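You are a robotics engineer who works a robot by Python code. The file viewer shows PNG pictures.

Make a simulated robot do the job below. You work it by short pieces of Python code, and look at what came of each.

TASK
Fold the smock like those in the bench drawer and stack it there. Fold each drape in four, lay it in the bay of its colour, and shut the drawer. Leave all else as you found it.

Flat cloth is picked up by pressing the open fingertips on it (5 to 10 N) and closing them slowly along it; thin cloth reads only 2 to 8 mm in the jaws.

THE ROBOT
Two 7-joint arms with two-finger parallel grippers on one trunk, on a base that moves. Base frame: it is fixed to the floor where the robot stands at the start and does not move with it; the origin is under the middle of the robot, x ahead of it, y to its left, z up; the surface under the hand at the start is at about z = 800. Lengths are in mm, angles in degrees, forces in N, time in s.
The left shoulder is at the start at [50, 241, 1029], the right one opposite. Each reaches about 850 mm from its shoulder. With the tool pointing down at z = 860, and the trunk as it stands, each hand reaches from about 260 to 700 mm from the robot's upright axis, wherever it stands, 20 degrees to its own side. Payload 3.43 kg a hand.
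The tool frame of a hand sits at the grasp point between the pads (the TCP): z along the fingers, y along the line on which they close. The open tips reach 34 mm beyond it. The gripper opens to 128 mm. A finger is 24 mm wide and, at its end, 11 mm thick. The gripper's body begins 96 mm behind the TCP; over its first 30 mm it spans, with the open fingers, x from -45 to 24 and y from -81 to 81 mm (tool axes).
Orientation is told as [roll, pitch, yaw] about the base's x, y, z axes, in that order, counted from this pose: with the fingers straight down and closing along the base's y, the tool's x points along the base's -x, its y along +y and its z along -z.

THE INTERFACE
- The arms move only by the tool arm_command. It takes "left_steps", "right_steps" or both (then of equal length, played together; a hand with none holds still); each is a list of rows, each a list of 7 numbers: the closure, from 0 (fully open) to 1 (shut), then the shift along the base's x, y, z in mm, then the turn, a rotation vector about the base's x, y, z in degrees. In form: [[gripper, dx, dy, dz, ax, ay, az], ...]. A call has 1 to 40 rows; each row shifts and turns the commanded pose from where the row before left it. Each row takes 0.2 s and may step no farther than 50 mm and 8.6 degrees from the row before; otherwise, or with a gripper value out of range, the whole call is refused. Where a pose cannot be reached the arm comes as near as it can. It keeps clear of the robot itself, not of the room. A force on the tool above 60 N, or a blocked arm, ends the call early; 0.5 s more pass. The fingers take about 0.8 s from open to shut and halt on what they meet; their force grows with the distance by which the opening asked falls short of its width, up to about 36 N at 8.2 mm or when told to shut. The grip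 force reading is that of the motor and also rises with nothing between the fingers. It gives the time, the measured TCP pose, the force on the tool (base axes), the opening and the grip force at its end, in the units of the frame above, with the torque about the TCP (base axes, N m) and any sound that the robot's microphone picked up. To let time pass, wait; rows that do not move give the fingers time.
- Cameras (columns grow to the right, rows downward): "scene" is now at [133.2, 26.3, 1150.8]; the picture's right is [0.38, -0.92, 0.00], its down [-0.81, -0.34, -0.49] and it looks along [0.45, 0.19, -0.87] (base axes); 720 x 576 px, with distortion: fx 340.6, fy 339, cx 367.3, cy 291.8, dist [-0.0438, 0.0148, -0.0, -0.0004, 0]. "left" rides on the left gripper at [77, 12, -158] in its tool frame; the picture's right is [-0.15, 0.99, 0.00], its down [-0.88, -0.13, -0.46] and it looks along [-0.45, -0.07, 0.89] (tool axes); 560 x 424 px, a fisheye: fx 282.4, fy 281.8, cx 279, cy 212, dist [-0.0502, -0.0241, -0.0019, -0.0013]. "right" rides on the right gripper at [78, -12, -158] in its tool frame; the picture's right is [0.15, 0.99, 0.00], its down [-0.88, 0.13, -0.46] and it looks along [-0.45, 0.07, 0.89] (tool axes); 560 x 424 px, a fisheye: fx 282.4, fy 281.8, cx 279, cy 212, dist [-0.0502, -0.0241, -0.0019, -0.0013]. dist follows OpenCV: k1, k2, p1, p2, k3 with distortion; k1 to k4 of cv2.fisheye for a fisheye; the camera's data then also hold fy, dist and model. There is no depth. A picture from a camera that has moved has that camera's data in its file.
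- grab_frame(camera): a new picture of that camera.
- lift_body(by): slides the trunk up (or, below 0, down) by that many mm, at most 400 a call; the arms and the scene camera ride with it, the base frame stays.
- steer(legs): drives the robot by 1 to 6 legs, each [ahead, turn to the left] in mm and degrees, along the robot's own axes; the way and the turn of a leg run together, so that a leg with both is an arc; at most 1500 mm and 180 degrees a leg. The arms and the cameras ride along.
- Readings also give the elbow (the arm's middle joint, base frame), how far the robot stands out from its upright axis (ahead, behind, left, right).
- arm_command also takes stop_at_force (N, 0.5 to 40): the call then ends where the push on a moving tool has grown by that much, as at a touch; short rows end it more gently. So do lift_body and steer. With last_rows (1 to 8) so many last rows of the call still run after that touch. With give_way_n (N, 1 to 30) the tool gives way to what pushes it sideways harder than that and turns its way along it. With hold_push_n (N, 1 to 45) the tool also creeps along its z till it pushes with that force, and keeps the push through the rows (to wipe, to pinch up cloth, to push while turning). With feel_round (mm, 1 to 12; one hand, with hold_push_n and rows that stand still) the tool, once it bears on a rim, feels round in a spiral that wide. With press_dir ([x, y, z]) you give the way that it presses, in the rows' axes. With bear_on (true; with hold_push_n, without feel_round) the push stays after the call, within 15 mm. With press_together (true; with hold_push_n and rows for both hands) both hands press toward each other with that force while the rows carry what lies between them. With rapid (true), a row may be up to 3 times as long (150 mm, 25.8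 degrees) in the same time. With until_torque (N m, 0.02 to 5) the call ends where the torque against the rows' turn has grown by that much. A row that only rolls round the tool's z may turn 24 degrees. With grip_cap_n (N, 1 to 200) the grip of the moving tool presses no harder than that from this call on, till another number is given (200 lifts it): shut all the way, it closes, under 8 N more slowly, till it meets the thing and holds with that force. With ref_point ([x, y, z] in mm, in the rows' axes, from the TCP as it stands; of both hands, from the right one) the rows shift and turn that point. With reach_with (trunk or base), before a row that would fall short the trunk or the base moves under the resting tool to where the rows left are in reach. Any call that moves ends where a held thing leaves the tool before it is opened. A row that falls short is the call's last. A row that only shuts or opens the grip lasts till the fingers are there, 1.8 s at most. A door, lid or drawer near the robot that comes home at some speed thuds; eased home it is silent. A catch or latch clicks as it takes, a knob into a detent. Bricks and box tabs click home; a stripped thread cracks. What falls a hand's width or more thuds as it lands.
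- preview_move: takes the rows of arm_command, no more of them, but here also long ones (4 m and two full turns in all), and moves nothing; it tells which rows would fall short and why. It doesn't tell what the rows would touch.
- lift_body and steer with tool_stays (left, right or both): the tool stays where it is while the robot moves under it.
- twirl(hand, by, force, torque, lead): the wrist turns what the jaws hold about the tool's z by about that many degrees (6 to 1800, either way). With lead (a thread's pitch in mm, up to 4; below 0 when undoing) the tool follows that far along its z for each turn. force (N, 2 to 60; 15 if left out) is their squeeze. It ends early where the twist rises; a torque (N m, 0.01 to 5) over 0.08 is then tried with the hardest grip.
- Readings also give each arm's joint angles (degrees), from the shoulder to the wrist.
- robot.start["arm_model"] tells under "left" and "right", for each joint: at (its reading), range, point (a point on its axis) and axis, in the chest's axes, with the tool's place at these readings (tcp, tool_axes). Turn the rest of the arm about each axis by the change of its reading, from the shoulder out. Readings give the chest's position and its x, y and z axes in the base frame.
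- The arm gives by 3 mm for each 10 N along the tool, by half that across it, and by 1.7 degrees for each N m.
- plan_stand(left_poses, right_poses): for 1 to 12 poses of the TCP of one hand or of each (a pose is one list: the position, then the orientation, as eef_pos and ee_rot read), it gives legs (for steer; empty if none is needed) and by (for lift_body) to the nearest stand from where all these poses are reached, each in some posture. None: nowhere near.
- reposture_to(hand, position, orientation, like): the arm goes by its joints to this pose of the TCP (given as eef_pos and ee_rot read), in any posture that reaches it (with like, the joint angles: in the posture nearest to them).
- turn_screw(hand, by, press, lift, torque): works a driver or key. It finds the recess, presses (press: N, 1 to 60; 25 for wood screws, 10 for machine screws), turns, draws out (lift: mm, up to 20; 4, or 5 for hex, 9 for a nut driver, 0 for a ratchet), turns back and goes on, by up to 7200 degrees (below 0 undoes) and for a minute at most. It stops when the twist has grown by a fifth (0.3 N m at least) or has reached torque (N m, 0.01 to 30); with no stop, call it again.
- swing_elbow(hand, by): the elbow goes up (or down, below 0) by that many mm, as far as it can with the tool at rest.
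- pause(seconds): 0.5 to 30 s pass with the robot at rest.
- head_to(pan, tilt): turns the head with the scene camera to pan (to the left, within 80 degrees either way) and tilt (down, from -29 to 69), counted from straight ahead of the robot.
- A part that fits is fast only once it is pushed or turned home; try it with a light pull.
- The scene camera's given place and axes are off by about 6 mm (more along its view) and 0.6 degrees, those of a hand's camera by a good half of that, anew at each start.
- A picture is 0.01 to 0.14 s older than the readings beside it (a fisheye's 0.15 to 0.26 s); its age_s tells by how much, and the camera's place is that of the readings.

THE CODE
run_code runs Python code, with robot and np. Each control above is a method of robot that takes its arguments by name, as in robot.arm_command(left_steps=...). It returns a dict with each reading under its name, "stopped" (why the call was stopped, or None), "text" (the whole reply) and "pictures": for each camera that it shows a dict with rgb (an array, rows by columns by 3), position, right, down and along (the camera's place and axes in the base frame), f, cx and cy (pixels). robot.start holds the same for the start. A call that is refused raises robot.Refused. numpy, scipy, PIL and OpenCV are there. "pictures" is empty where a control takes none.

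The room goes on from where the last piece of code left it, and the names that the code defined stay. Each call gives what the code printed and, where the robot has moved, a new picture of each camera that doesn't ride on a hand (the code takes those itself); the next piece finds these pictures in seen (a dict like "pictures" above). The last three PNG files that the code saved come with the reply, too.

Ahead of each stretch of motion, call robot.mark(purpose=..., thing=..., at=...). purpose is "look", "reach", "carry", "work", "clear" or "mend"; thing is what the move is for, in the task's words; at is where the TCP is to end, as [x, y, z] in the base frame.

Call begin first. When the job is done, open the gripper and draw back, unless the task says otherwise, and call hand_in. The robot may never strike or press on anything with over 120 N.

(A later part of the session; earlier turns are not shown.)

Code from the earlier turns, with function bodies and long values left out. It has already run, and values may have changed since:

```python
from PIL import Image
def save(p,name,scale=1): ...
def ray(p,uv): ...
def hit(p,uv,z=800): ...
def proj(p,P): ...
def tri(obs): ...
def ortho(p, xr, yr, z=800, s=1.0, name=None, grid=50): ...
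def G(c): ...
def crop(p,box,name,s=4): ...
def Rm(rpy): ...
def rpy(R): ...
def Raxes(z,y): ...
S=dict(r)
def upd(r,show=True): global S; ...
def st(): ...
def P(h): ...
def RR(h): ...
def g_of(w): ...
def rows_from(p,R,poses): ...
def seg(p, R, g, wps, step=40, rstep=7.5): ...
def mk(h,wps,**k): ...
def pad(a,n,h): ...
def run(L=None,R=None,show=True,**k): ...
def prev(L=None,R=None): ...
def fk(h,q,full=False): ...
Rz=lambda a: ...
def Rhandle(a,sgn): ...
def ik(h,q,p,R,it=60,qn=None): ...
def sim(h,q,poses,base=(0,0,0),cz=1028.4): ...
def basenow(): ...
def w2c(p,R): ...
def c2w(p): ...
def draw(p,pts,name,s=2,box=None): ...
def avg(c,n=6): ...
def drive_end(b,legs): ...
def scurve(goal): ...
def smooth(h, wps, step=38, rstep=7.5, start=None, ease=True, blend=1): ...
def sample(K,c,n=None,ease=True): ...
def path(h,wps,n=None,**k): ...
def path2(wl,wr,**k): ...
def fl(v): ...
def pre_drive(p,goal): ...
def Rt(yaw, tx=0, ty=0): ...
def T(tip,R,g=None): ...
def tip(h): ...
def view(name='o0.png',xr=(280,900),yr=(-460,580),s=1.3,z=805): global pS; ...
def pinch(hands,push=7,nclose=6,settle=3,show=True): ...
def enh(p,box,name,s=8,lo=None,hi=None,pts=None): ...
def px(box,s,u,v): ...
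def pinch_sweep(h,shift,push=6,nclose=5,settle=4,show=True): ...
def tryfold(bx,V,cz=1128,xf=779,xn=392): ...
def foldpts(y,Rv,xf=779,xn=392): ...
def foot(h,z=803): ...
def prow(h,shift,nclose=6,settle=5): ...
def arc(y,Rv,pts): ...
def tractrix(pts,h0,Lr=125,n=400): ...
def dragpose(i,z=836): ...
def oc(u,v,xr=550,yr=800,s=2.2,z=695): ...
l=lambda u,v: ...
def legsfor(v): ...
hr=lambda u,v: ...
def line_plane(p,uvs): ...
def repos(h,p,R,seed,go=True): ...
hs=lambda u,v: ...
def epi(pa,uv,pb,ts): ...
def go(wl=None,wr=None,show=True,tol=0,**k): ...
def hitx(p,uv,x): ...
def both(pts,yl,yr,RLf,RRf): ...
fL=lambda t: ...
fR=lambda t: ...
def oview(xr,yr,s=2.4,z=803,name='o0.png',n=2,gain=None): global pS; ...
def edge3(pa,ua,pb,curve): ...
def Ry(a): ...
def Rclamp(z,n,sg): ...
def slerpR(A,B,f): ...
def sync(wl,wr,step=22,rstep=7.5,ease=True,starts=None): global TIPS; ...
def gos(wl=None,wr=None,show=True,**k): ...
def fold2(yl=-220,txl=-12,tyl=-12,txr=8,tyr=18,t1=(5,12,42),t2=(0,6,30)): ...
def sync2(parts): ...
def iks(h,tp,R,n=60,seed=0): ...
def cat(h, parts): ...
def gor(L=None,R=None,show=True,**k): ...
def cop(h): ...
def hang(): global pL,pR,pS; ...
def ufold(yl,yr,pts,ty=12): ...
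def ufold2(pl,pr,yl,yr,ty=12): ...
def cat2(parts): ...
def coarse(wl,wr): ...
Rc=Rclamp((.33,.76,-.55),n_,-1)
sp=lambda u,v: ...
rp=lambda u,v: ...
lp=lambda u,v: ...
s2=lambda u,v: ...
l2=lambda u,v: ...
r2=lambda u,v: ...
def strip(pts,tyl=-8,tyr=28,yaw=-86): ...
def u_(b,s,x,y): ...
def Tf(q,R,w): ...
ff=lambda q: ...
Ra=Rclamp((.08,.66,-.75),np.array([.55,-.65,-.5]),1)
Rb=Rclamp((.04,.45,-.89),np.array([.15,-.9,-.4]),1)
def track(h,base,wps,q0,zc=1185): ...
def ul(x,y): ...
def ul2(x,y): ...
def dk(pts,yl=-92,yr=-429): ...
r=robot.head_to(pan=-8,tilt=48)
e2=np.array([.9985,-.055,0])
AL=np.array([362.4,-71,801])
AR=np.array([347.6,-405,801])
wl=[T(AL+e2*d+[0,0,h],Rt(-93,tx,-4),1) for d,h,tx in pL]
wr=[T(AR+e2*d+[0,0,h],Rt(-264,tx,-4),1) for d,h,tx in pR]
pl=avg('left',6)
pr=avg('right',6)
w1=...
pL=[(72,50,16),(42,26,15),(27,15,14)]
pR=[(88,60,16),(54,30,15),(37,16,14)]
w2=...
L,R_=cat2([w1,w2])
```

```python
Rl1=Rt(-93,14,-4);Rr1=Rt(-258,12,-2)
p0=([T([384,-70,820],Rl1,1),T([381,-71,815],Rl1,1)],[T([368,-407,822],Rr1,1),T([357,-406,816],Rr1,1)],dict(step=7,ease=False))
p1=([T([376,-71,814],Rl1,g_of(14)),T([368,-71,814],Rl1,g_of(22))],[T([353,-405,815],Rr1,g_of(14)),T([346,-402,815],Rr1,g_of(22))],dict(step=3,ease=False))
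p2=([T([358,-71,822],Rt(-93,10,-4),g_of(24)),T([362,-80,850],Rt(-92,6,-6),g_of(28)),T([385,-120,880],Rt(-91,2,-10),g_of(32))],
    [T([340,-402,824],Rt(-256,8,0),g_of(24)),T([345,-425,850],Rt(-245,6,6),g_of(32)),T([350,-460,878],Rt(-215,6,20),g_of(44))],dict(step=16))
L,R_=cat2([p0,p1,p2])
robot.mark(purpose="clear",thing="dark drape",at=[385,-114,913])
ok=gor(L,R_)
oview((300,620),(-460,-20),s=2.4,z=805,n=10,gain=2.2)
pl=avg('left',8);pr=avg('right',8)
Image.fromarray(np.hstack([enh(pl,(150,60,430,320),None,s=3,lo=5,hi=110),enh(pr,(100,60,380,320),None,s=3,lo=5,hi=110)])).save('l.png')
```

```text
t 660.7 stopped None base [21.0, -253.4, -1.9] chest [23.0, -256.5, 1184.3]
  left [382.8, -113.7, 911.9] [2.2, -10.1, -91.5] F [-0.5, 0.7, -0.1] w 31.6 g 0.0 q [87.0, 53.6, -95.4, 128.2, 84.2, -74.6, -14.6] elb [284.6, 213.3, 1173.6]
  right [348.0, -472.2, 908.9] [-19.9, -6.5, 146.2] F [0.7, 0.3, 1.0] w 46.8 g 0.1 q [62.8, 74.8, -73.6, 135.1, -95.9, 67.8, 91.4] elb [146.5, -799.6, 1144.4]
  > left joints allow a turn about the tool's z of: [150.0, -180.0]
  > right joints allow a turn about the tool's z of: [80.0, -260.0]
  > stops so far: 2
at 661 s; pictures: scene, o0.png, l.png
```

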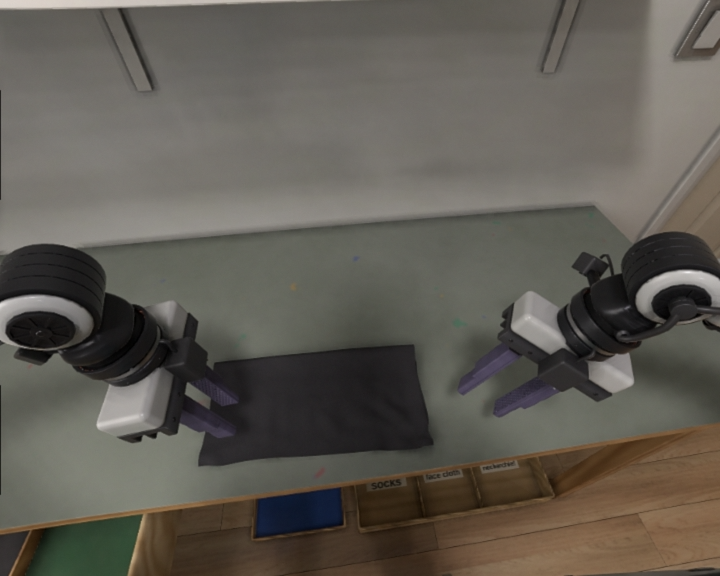

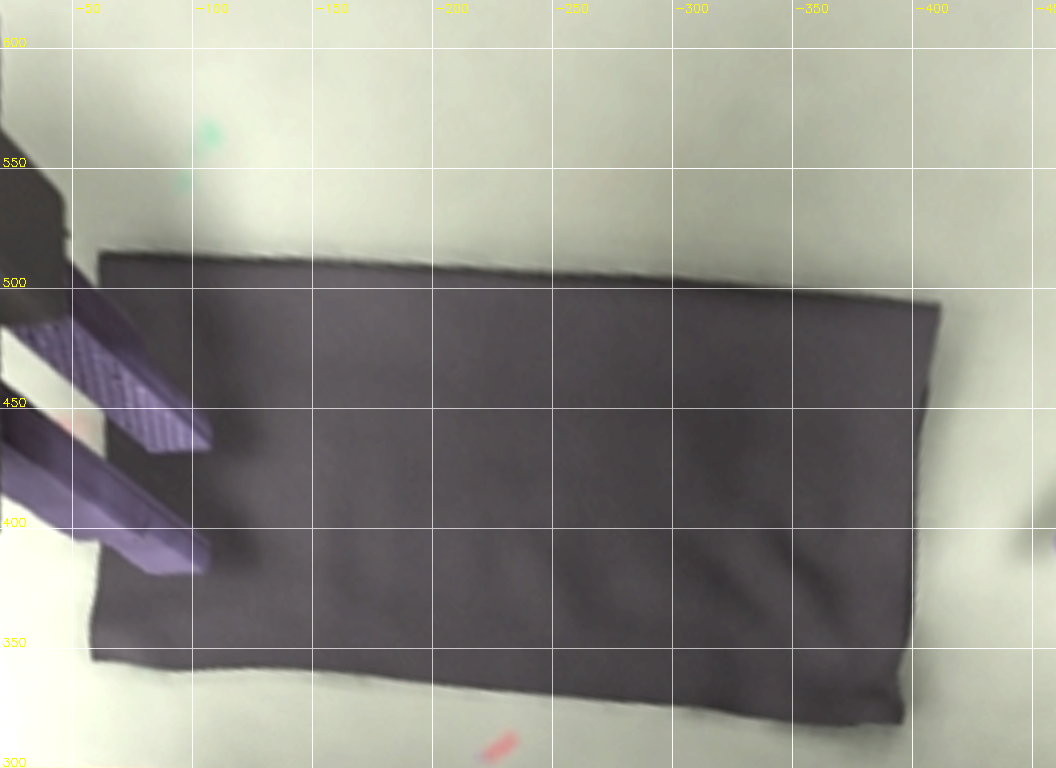

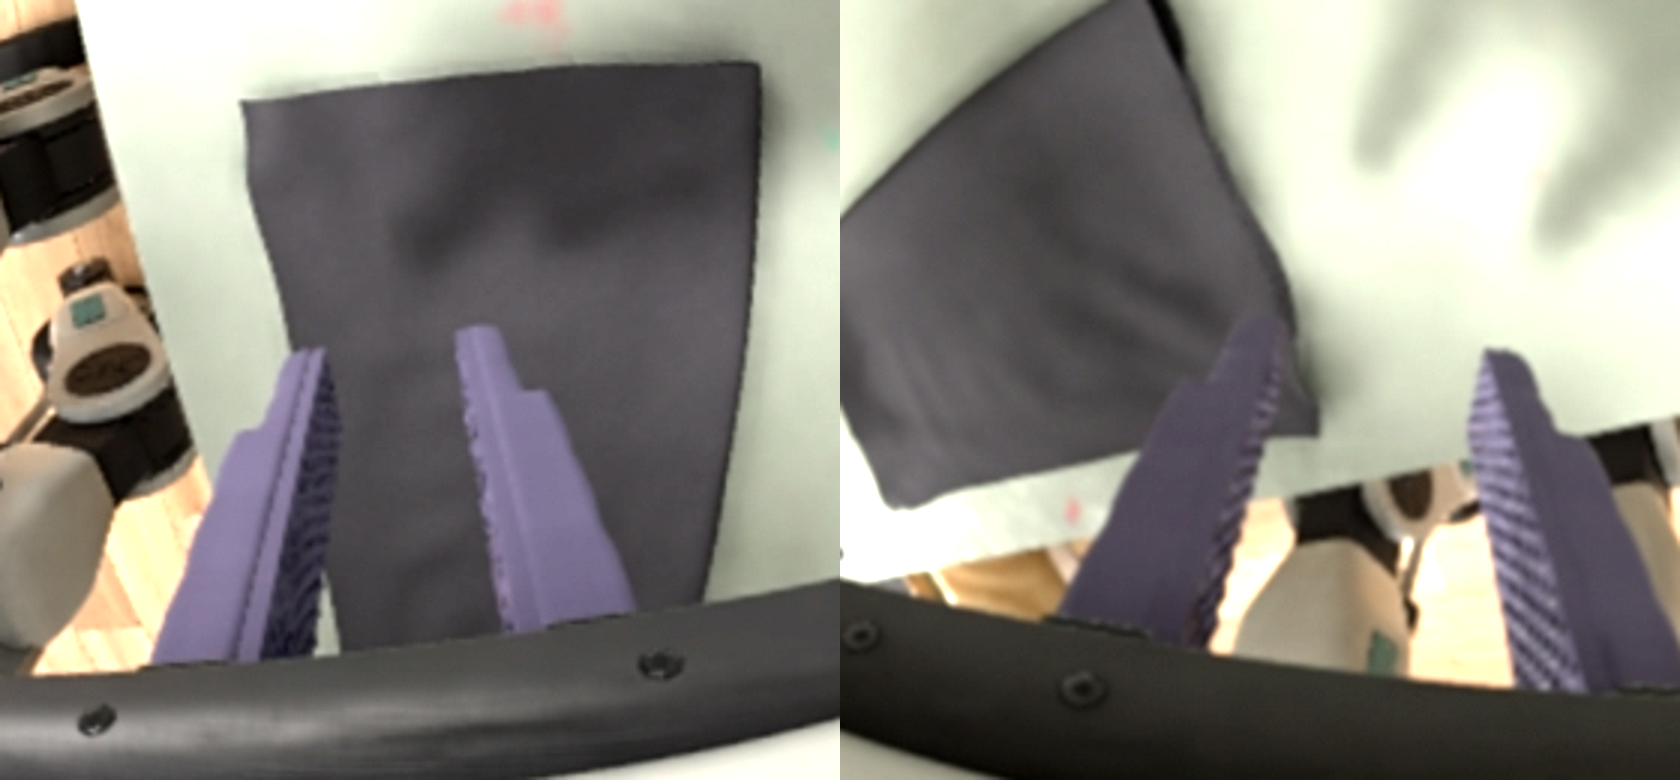

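```python
RF2=Rt(-93,0,-16)
robot.mark(purpose="reach",thing="dark drape",at=[479,-385,858])
wl=[T([430,-260,880],Rt(-92,0,-14),g_of(32)),T([472,-378,850],RF2,g_of(32)),T([479,-394,825],RF2,g_of(32))]
wr=[T([345,-470,880],slerpR(RR('right'),Rc,.6),g_of(52)),T([335,-468,872],Rc,g_of(56)),T([334,-466,870],Rc,g_of(56))]
ok=gos(wl,wr,step=30)
pl=avg('left',8);enh(pl,(170,100,410,300),'l.png',s=4,lo=5,hi=130,pts=foot('left',805))
pr=avg('right',6);enh(pr,(100,20,460,320),'r.png',s=3,lo=5,hi=130)
print(tip('left'),tip('right'))
```

```text
t 664.5 stopped None base [21.0, -253.4, -1.9] chest [22.9, -256.5, 1184.6]
  left [480.0, -382.1, 861.1] [0.6, -16.0, -93.0] F [0.2, 0.2, 0.0] w 31.6 g 0.1 q [79.6, 1.8, -94.1, 74.0, 85.7, -67.7, -19.0] elb [381.4, -34.5, 1128.9]
  right [322.0, -492.1, 887.9] [-24.4, 52.7, -143.3] F [0.6, 0.1, 0.2] w 55.8 g 0.0 q [62.8, 97.0, -103.9, 129.0, -35.5, 24.1, -79.0] elb [34.6, -809.3, 1188.8]
  > left joints allow a turn about the tool's z of: [150.0, -190.0]
  > right joints allow a turn about the tool's z of: [340.0, -100.0]
  > stops so far: 2
[ 479.8651043  -391.47694713  828.41889436] [ 333.35411253 -466.11884937  869.13663302]
at 665 s; pictures: scene, l.png, r.png
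```

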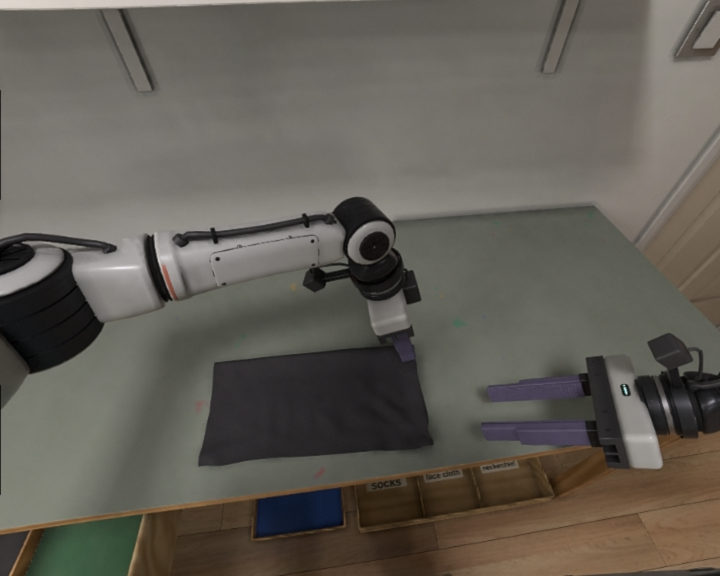

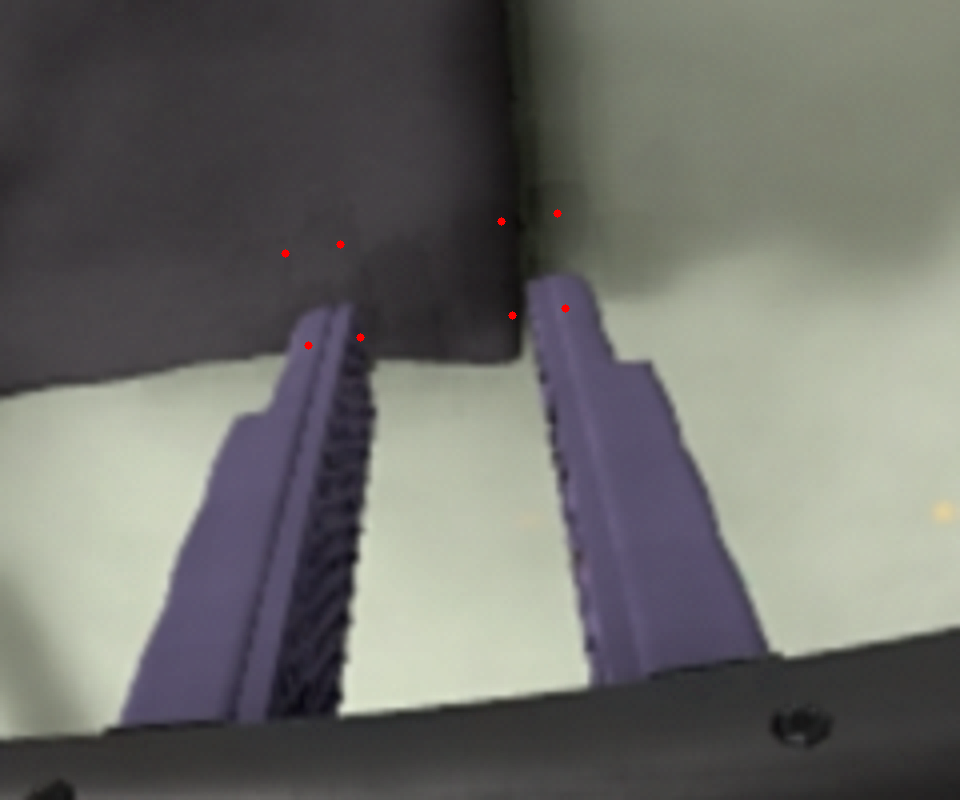

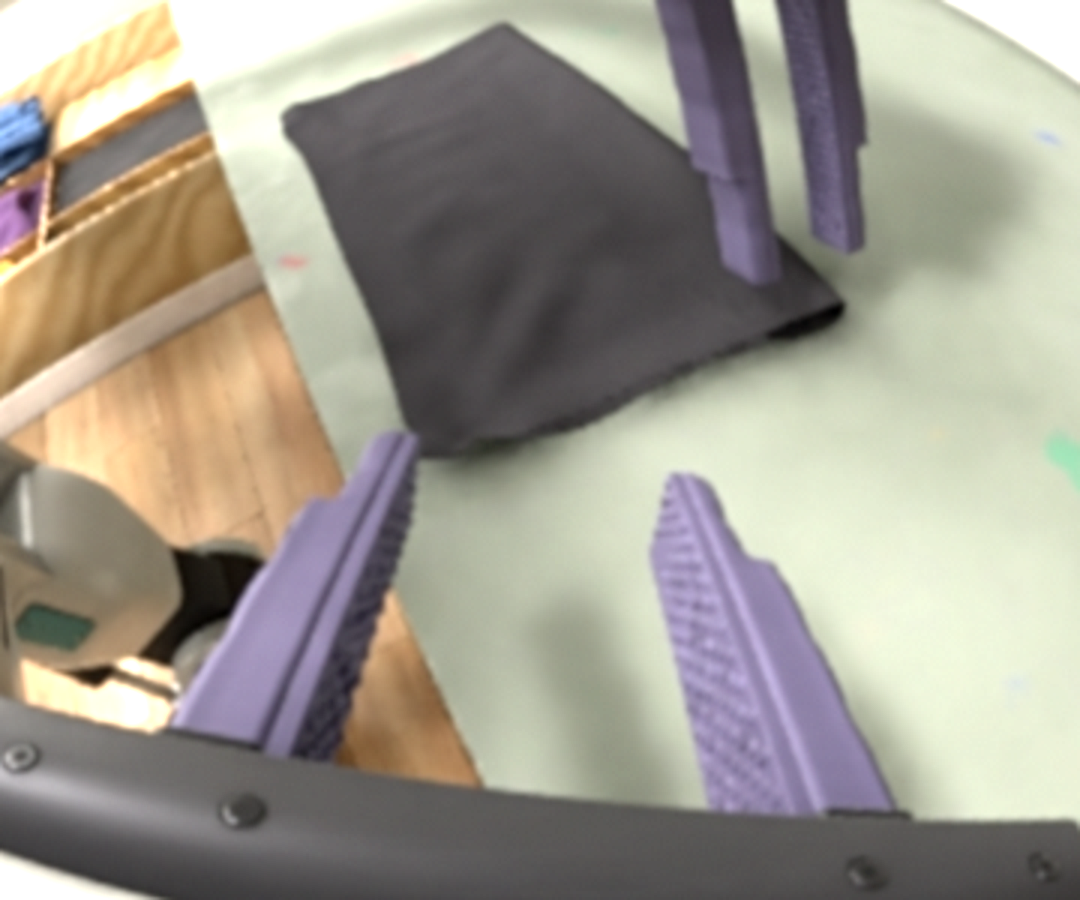

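```python
robot.mark(purpose="reach",thing="dark drape",at=[477,-387,837])
ok=gos([T([486,-395,818],RF2,g_of(32)),T([487,-396,808],RF2,g_of(32))],None,step=8,show=False)
if ok:
    pinch_sweep('left',[-10,0.5,0],push=5,nclose=6,settle=3)
    print(tip('left'))
    if S['left_width']>1 and not S['stopped']:
        robot.mark(purpose="work",thing="dark drape",at=[424,-362,958])
        ok=gos([T([472,-394,835],RF2,1),T([450,-384,882],RF2,1),T([424,-372,925],RF2,1)],None,step=18)
pr=avg('right',10);enh(pr,(170,0,400,220),'r.png',s=5,lo=5,hi=110)
ps=avg('scene',10);enh(ps,(350,320,470,460),'s.png',s=7,lo=10,hi=100)
```

```text
t 668.0 stopped None base [21.1, -253.4, -1.9] chest [22.8, -256.4, 1184.6]
  left [477.3, -389.7, 836.9] [1.0, -16.4, -93.3] F [2.7, 0.5, 5.1] w 9.3 g 36.1 q [76.9, 0.5, -94.9, 71.8, 83.7, -65.5, -20.0] elb [381.1, -45.1, 1113.6]
  right [321.9, -492.0, 887.9] [-24.4, 52.7, -143.3] F [0.5, -0.1, 0.2] w 55.8 g 0.0 q [62.8, 97.0, -103.9, 129.0, -35.6, 24.1, -79.0] elb [34.6, -809.3, 1188.8]
  > left joints allow a turn about the tool's z of: [150.0, -190.0]
  > stops so far: 2
[ 477.33988986 -399.31638942  804.28829254]
t 670.5 stopped None base [21.0, -253.4, -1.9] chest [21.7, -256.1, 1187.9]
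  left [424.8, -363.0, 955.4] [0.5, -15.8, -92.7] F [0.0, -0.1, -0.8] w 9.1 g 35.7 q [87.6, 8.6, -88.1, 93.9, 88.7, -75.9, -5.7] elb [391.2, -0.7, 1173.9]
  right [322.0, -491.9, 887.9] [-24.4, 52.7, -143.3] F [0.2, 1.2, 0.5] w 55.8 g 0.0 q [62.8, 96.8, -104.1, 128.8, -35.3, 24.0, -79.5] elb [36.0, -805.7, 1190.0]
  > left joints allow a turn about the tool's z of: [160.0, -180.0]
  > stops so far: 2
at 671 s; pictures: scene, r.png, s.png
```

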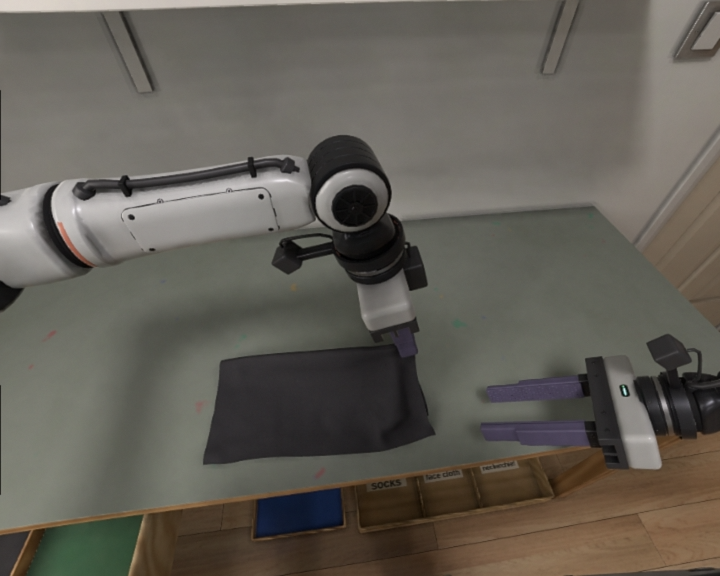

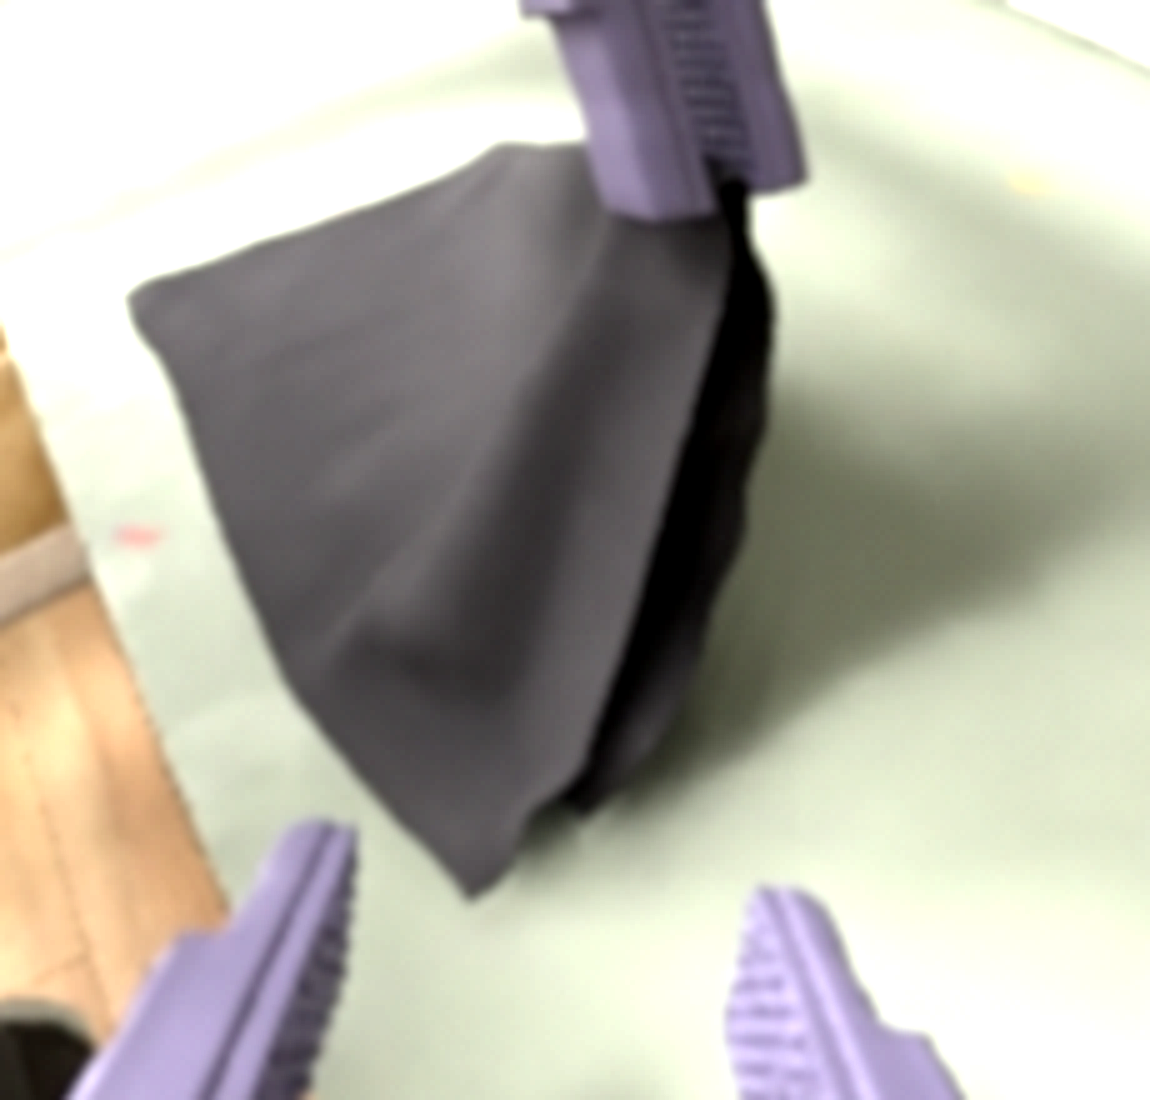

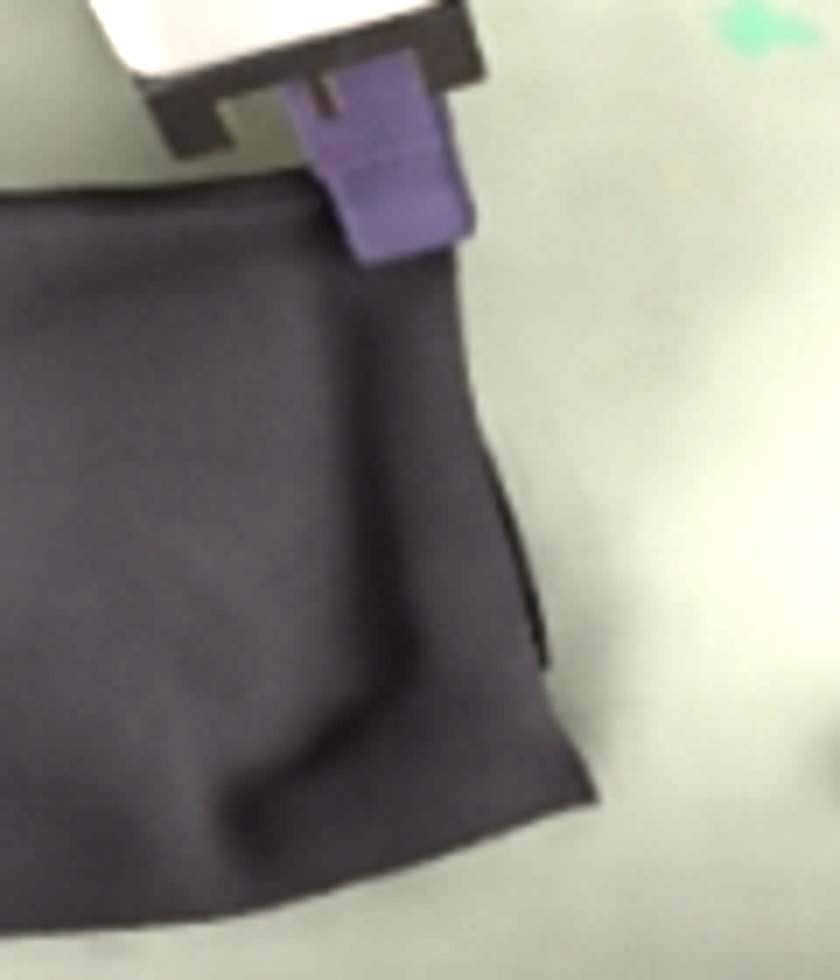

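```python
bR=(170,0);bS=(350,320)
print('top corner',tri([(pr,u_(bR,5,473,900)),(ps,u_(bS,7,600,800))]))
print('low corner',tri([(pr,u_(bR,5,585,812)),(ps,u_(bS,7,550,668))]))
top=[u_(bS,7,*q) for q in [(452,250),(460,340),(475,430),(505,540),(530,640),(548,710),(600,800)]]
low=[u_(bS,7,*q) for q in [(455,250),(462,340),(480,430),(515,520),(538,600),(550,668)]]
for q in [(715,330),(665,520),(625,660),(585,765),(530,820)]: print('top',edge3(pr,u_(bR,5,*q),ps,top))
for q in [(772,330),(745,520),(700,670),(660,750),(620,790)]: print('low',edge3(pr,u_(bR,5,*q),ps,low))
print('far-left',tri([(pr,u_(bR,5,503,143)),(ps,(220,360))]),'near-left',tri([(pr,u_(bR,5,128,297)),(ps,(203,464))]))
print(hit(ps,(220,360),808),hit(ps,(203,464),803),tip('left'))
```

```text
top corner (array([ 336. , -404.1,  803.4]), [2.3, 2.3])
low corner (array([ 365.1, -400.8,  808.4]), [3.0, 3.0])
top (array([ 417.1, -382.8,  902.6]), [1.1, 1.1])
top (array([ 401.1, -386.5,  865. ]), [0.1, 0.1])
top (array([ 386. , -391.9,  838.1]), [0.0, 0.0])
top (array([ 371.8, -396. ,  818.1]), [0.1, 0.1])
top (array([ 356.7, -397.1,  811. ]), [0.0, 0.0])
low (array([ 423.8, -385.8,  898.8]), [5.2, 5.2])
low (array([ 417.7, -389.9,  859.7]), [0.0, 0.0])
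low (array([ 400.9, -396.2,  830.1]), [0.0, 0.0])
low (array([ 387.3, -400.5,  817. ]), [0.0, 0.0])
low (array([ 376.3, -401.6,  812.1]), [0.0, 0.0])
far-left (array([514.1, -75. , 817.6]), [2.6, 2.6]) near-left (array([351.4, -64.3, 806.7]), [4.7, 4.7])
[[517.36079166 -71.38838241 808.        ]] [[347.71143675 -63.61824425 803.        ]] [ 424.66030013 -372.26087587  922.68583392]
at 671 s; pictures: none, as the robot has not moved
```

```python
Rc3=Rclamp((.25,.84,-.48),np.array([.88,-.40,-.25]),1)
c1=np.array([386,-379,824.])
wr=[T(c1-45*Rc3[:,2],Rc3,g_of(52)),T(c1,Rc3,g_of(52))]
robot.mark(purpose="reach",thing="dark drape",at=fl(wr[-1][0]))
ok=gos(None,wr,step=13,stop_at_force=8) if False else gos(None,wr,step=13)
pr=avg('right',10);enh(pr,(170,30,400,260),'r.png',s=5,lo=5,hi=110)
ps=avg('scene',10);enh(ps,(360,330,480,460),'s.png',s=7,lo=10,hi=100)
print(tip('right'))
```

```text
t 673.1 stopped None base [21.0, -253.4, -1.9] chest [21.7, -256.1, 1187.9]
  left [424.8, -363.3, 955.3] [0.6, -15.8, -92.8] F [0.7, 1.1, 0.9] w 9.1 g 35.9 q [87.6, 8.5, -88.1, 93.9, 88.7, -75.8, -5.7] elb [391.2, -0.7, 1173.9]
  right [377.6, -407.9, 842.0] [-27.2, 57.2, -138.1] F [-0.8, 0.7, -0.3] w 52.9 g 0.1 q [58.9, 72.0, -102.6, 115.4, -25.9, 19.0, -89.3] elb [150.0, -791.9, 1123.2]
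  > right joints allow a turn about the tool's z of: [310.0, -100.0]
  > stops so far: 2
[ 386.1405495  -379.35686289  825.61865884]
at 673 s; pictures: scene, r.png, s.png
```

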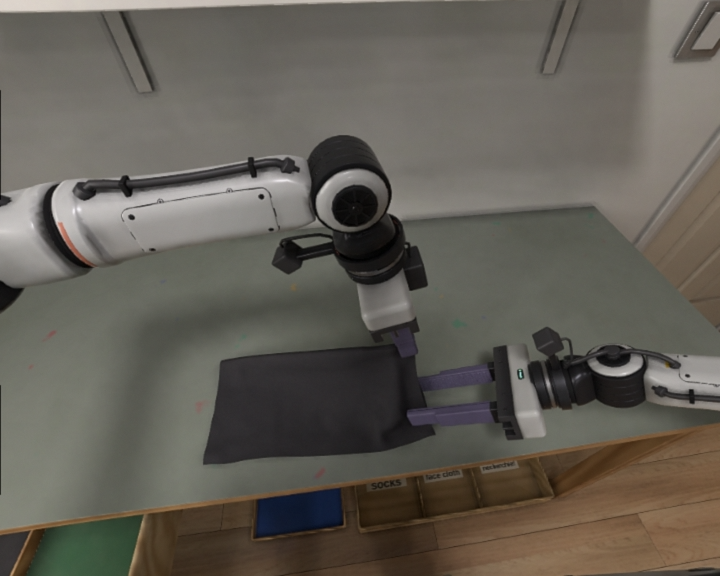

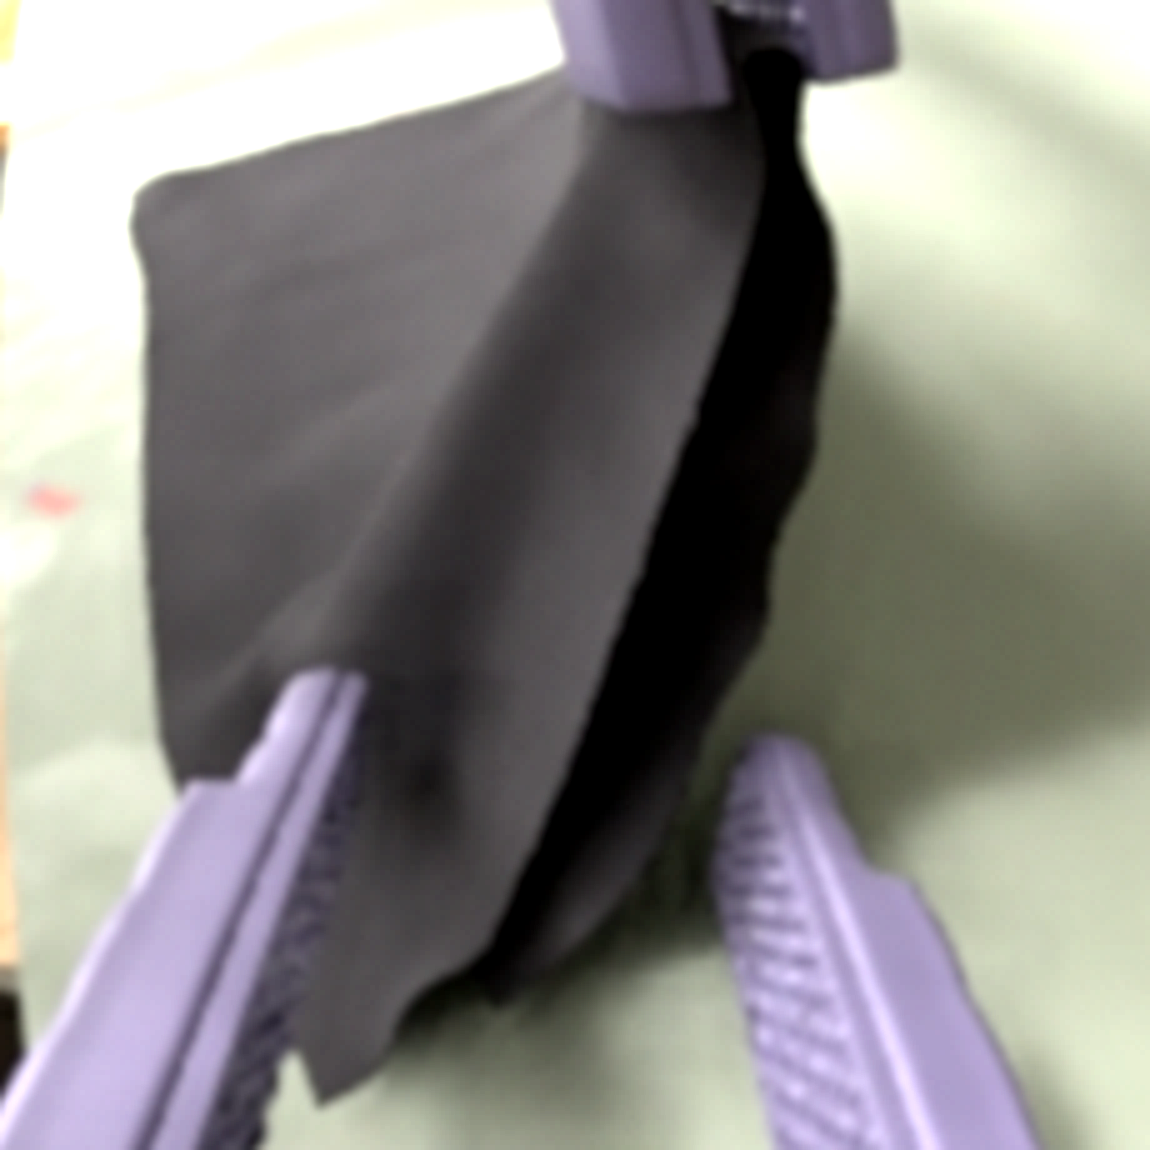

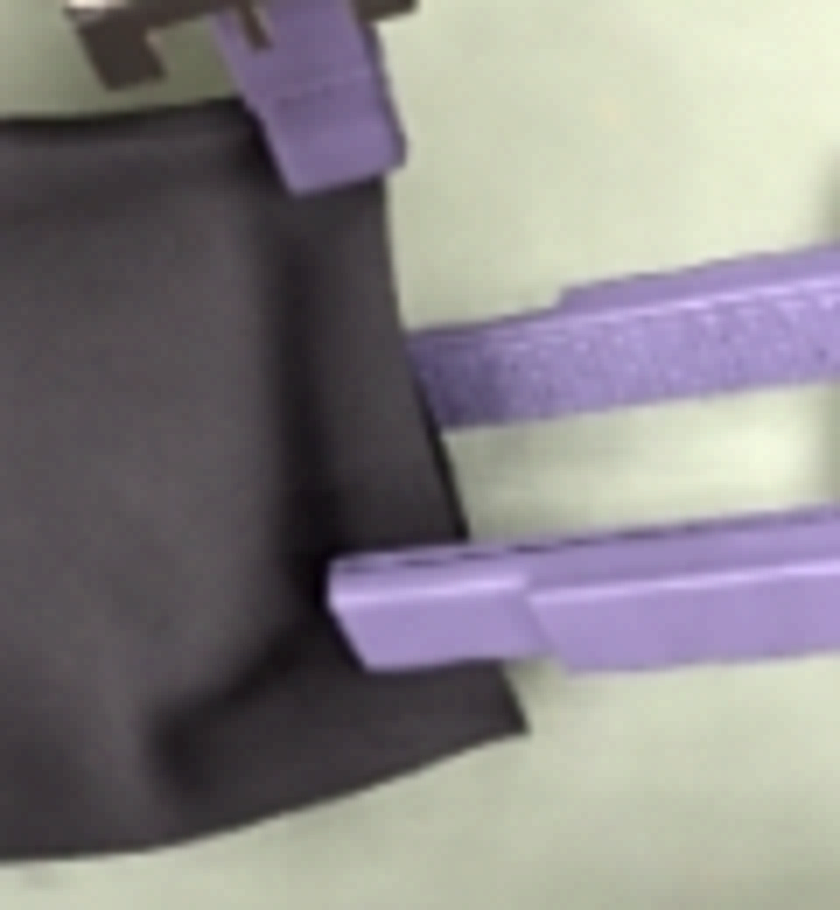

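```python
robot.mark(purpose="reach",thing="dark drape",at=[369,-405,835])
L,R_=sync(None,[T([383,-376,821],Rc3,g_of(40)),T([377,-377,818],Rc3,1)],step=1.9,ease=False);R_+=[[1,0,0,0,0,0,0]]
ok=gor(None,R_)
pr=avg('right',8);enh(pr,(170,30,400,260),'r.png',s=4,lo=5,hi=110)
ps=avg('scene',8);enh(ps,(360,330,480,460),'s.png',s=7,lo=10,hi=100)
print(tip('right'),np.linalg.norm(tip('left')-tip('right')))
```

```text
t 674.8 stopped None base [21.1, -253.4, -1.9] chest [21.6, -256.1, 1187.9]
  left [424.6, -363.3, 955.1] [0.5, -15.8, -92.8] F [-0.2, 0.0, -0.8] w 9.2 g 35.6 q [87.6, 8.5, -88.2, 93.9, 88.7, -75.8, -5.7] elb [391.2, -0.7, 1173.9]
  right [367.4, -404.7, 833.8] [-27.3, 57.5, -138.1] F [1.5, 0.0, 1.7] w 2.3 g 36.1 q [55.3, 71.9, -101.0, 115.7, -24.6, 18.0, -92.5] elb [148.1, -787.1, 1118.0]
  > right joints allow a turn about the tool's z of: [320.0, -110.0]
  > stops so far: 2
[ 375.95184325 -376.07585156  817.5665745 ] 115.54625296021638
at 675 s; pictures: scene, r.png, s.png
```

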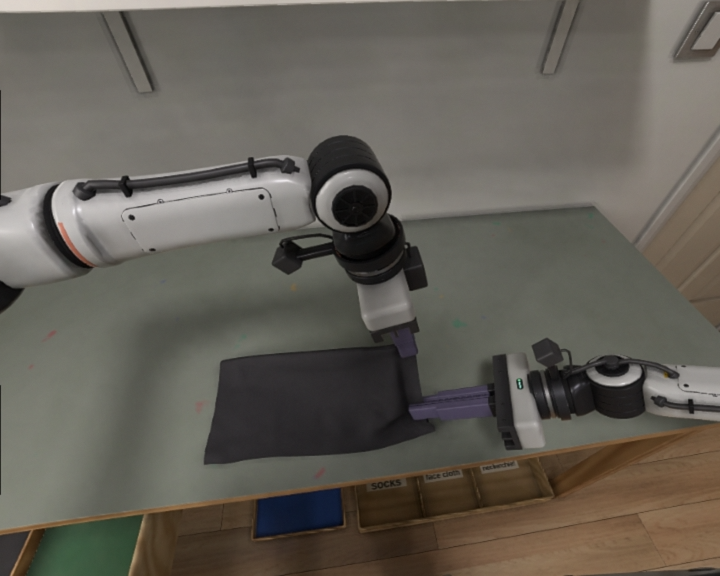

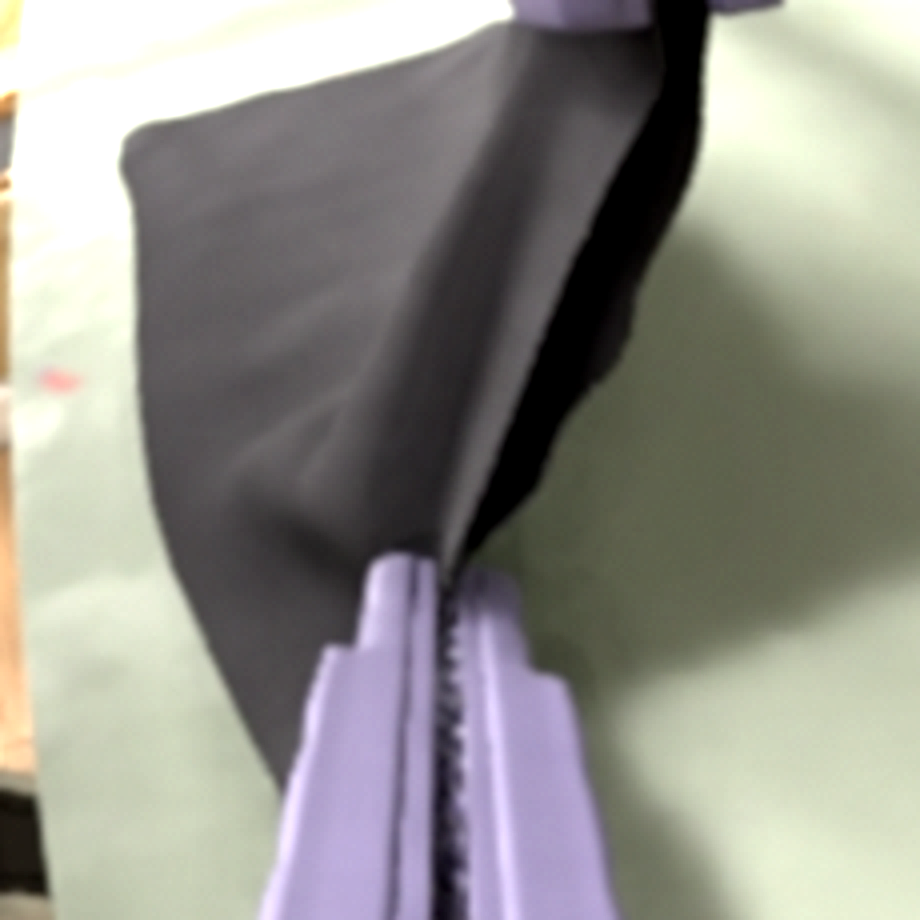

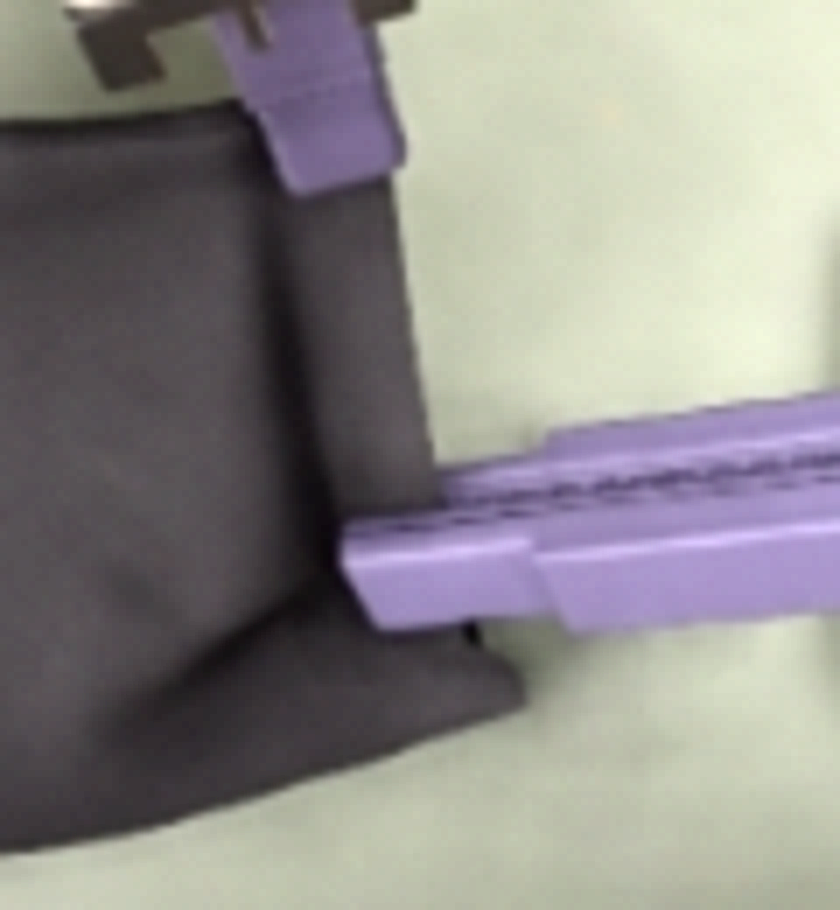

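```python
Rfin=Rt(-183,8,18);Rfin2=Rt(-183,9,24)
wl=[T([462,-347,917],Rt(-128,-5,-15),1),T([476,-277,923],Rt(-163,-10,-12),1),T([487,-192,889],Rt(-194,-12,-12),1),T([492,-134,847],Rt(-204,-12,-12),1),T([494,-104,821],Rt(-207,-12,-12),1)]
wr=[T([370,-356,873],Ra,1),T([376,-273,909],Rb,1),T([386,-196,881],Rfin,1),T([391,-144,843],Rfin2,1),T([393,-120,820],Rt(-183,9,28),1)]
robot.mark(purpose="work",thing="dark drape",at=fl(wl[-1][0]))
ok=gos(wl,wr,step=16,rstep=7)
pl=avg('left',8);pr=avg('right',8);ps=avg('scene',8)
enh(pl,(190,40,460,290),'l.png',s=3,lo=3,hi=90)
enh(pr,(190,0,500,290),'r.png',s=3,lo=3,hi=90)
enh(ps,(185,380,345,480),'s.png',s=6,lo=10,hi=100)
print(tip('left'),tip('right'))
```

```text
t 680.5 stopped None base [21.1, -253.4, -1.9] chest [23.4, -256.8, 1184.9]
  left [500.5, -96.7, 854.2] [16.4, -5.2, 152.1] F [-3.0, -1.8, 2.3] w 8.1 g 34.0 q [74.0, 38.8, -84.8, 83.2, 95.5, -83.7, -162.8] elb [331.2, 156.6, 1118.3]
  right [388.9, -136.8, 850.2] [-29.1, 7.0, 174.9] F [2.7, 1.9, -1.0] w 2.3 g 36.3 q [105.8, -4.1, -130.0, 104.7, -115.3, 23.0, 129.4] elb [366.6, -469.2, 1256.2]
  > left joints allow a turn about the tool's z of: [10.0, -340.0]
  > right joints allow a turn about the tool's z of: [110.0, -70.0]
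  > stops so far: 2
[ 493.39552738 -103.800542    821.7175621 ] [ 393.97609519 -120.65190372  820.71318525]
at 681 s; pictures: scene, l.png, r.png, s.png
```

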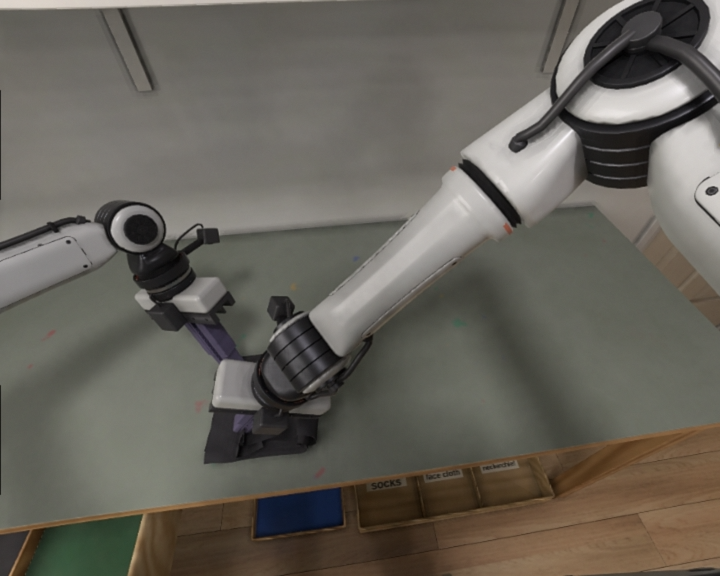

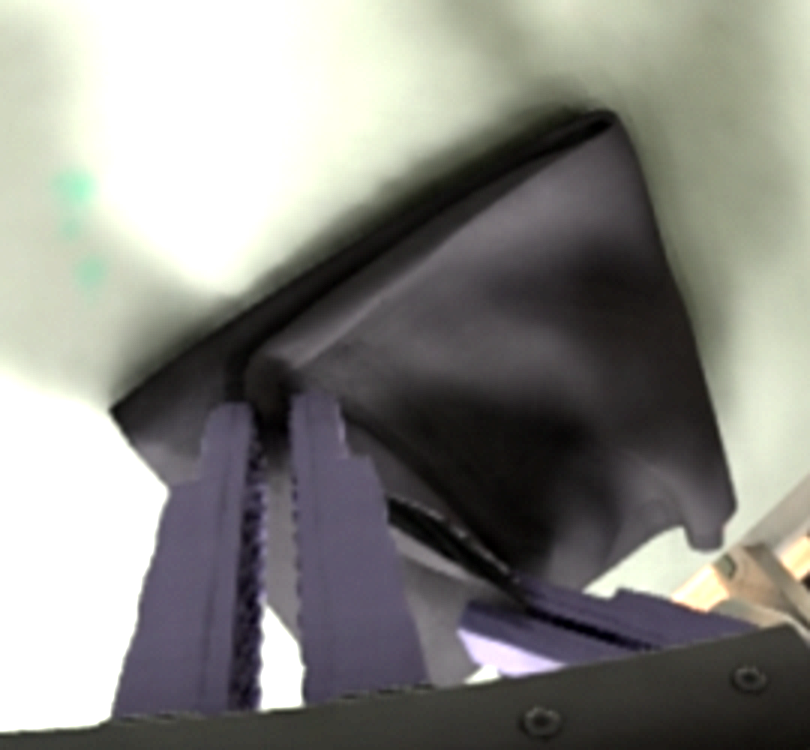

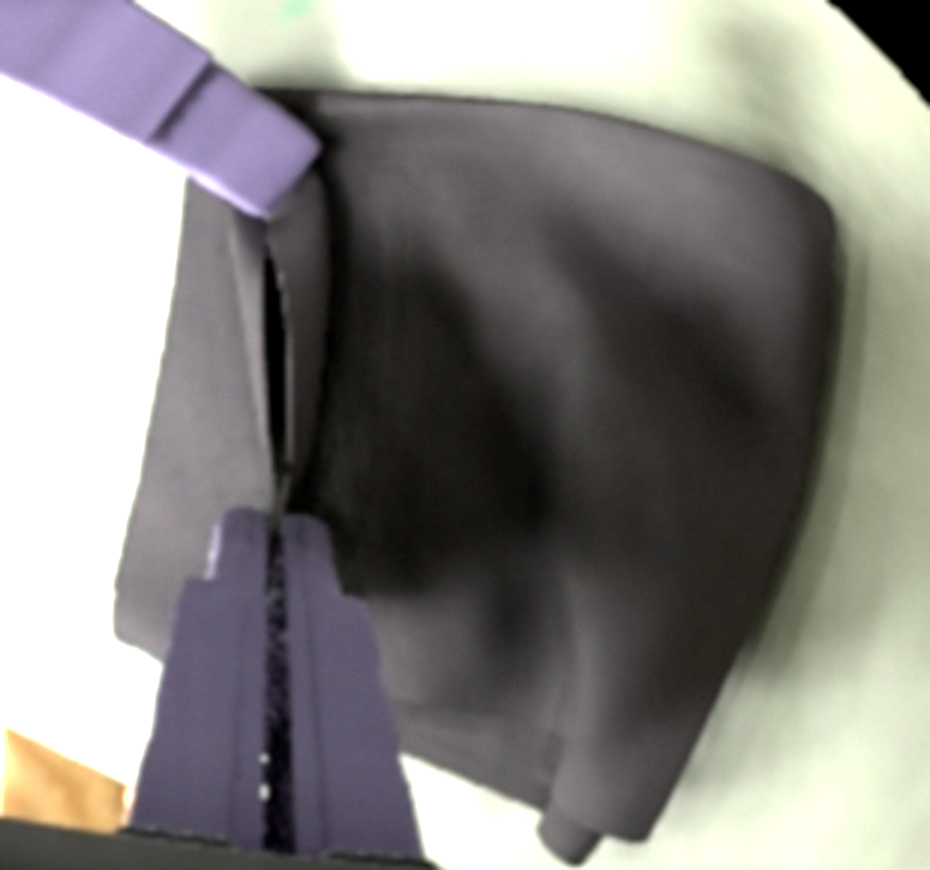

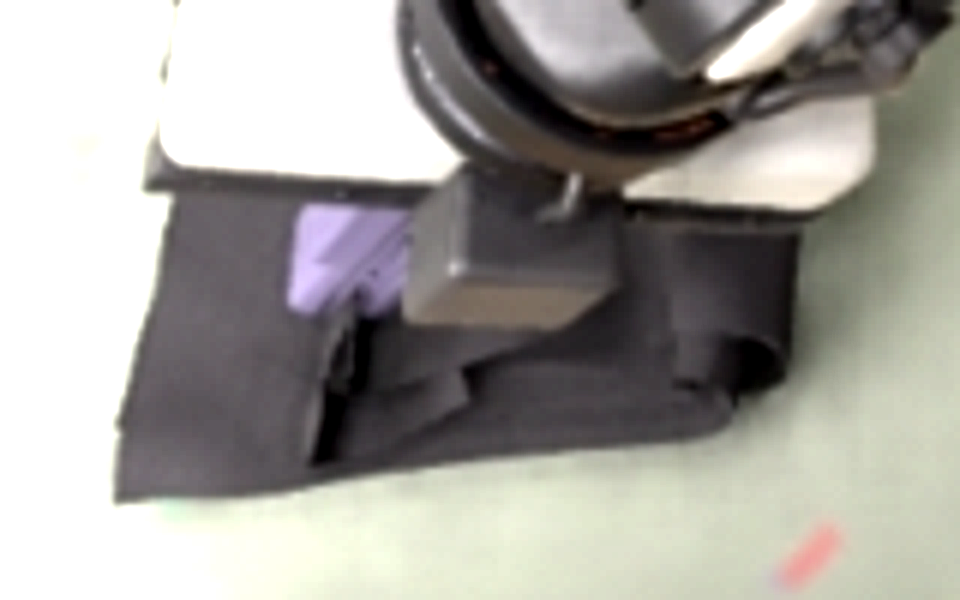

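```python
Rl2=Rt(-205,-12,-12);Rr2=Rt(-183,8,24)
p1=([T([495,-99,821],Rl2,1),T([495,-97,822],Rl2,g_of(16)),T([497,-93,823],Rl2,g_of(26))],[T([393,-111,821],Rt(-183,9,28),1),T([392,-109,823],Rt(-183,9,28),g_of(12)),T([390,-105,826],Rt(-183,8,26),g_of(20))],dict(step=3.5,ease=False))
p2=([T([503,-68,826],Rt(-202,-12,-12),g_of(28)),T([505,-45,850],Rt(-194,-10,-12),g_of(30)),T([495,-40,905],Rt(-184,-5,-8),g_of(36))],
    [T([384,-72,824],Rr2,g_of(22)),T([382,-50,838],Rr2,g_of(24)),T([376,-85,895],Rt(-178,6,22),g_of(28))],dict(step=14))
L,R_=cat2([p1,p2])
robot.mark(purpose="clear",thing="dark drape",at=[498,-35,938])
ok=gor(L,R_)
pl=avg('left',8);pr=avg('right',8)
enh(pl,(240,60,480,290),'l.png',s=4,lo=3,hi=80)
enh(pr,(250,10,510,270),'r.png',s=4,lo=3,hi=80)
```

```text
t 684.9 stopped None base [21.0, -253.4, -1.9] chest [23.4, -256.7, 1184.6]
  left [496.4, -36.0, 938.4] [8.2, -4.0, 175.7] F [0.0, 0.5, 0.0] w 35.5 g 0.0 q [83.5, 50.6, -83.4, 96.4, 94.8, -89.3, -136.7] elb [298.4, 201.2, 1161.8]
  right [370.8, -99.4, 924.8] [-21.6, 6.5, -179.3] F [0.5, -0.5, 0.1] w 28.1 g 0.0 q [106.4, -5.4, -111.4, 99.7, -88.4, 45.1, 102.2] elb [362.3, -461.6, 1265.8]
  > left joints allow a turn about the tool's z of: [30.0, -310.0]
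  > right joints allow a turn about the tool's z of: [70.0, -270.0]
  > stops so far: 2
at 685 s; pictures: scene, l.png, r.png
```

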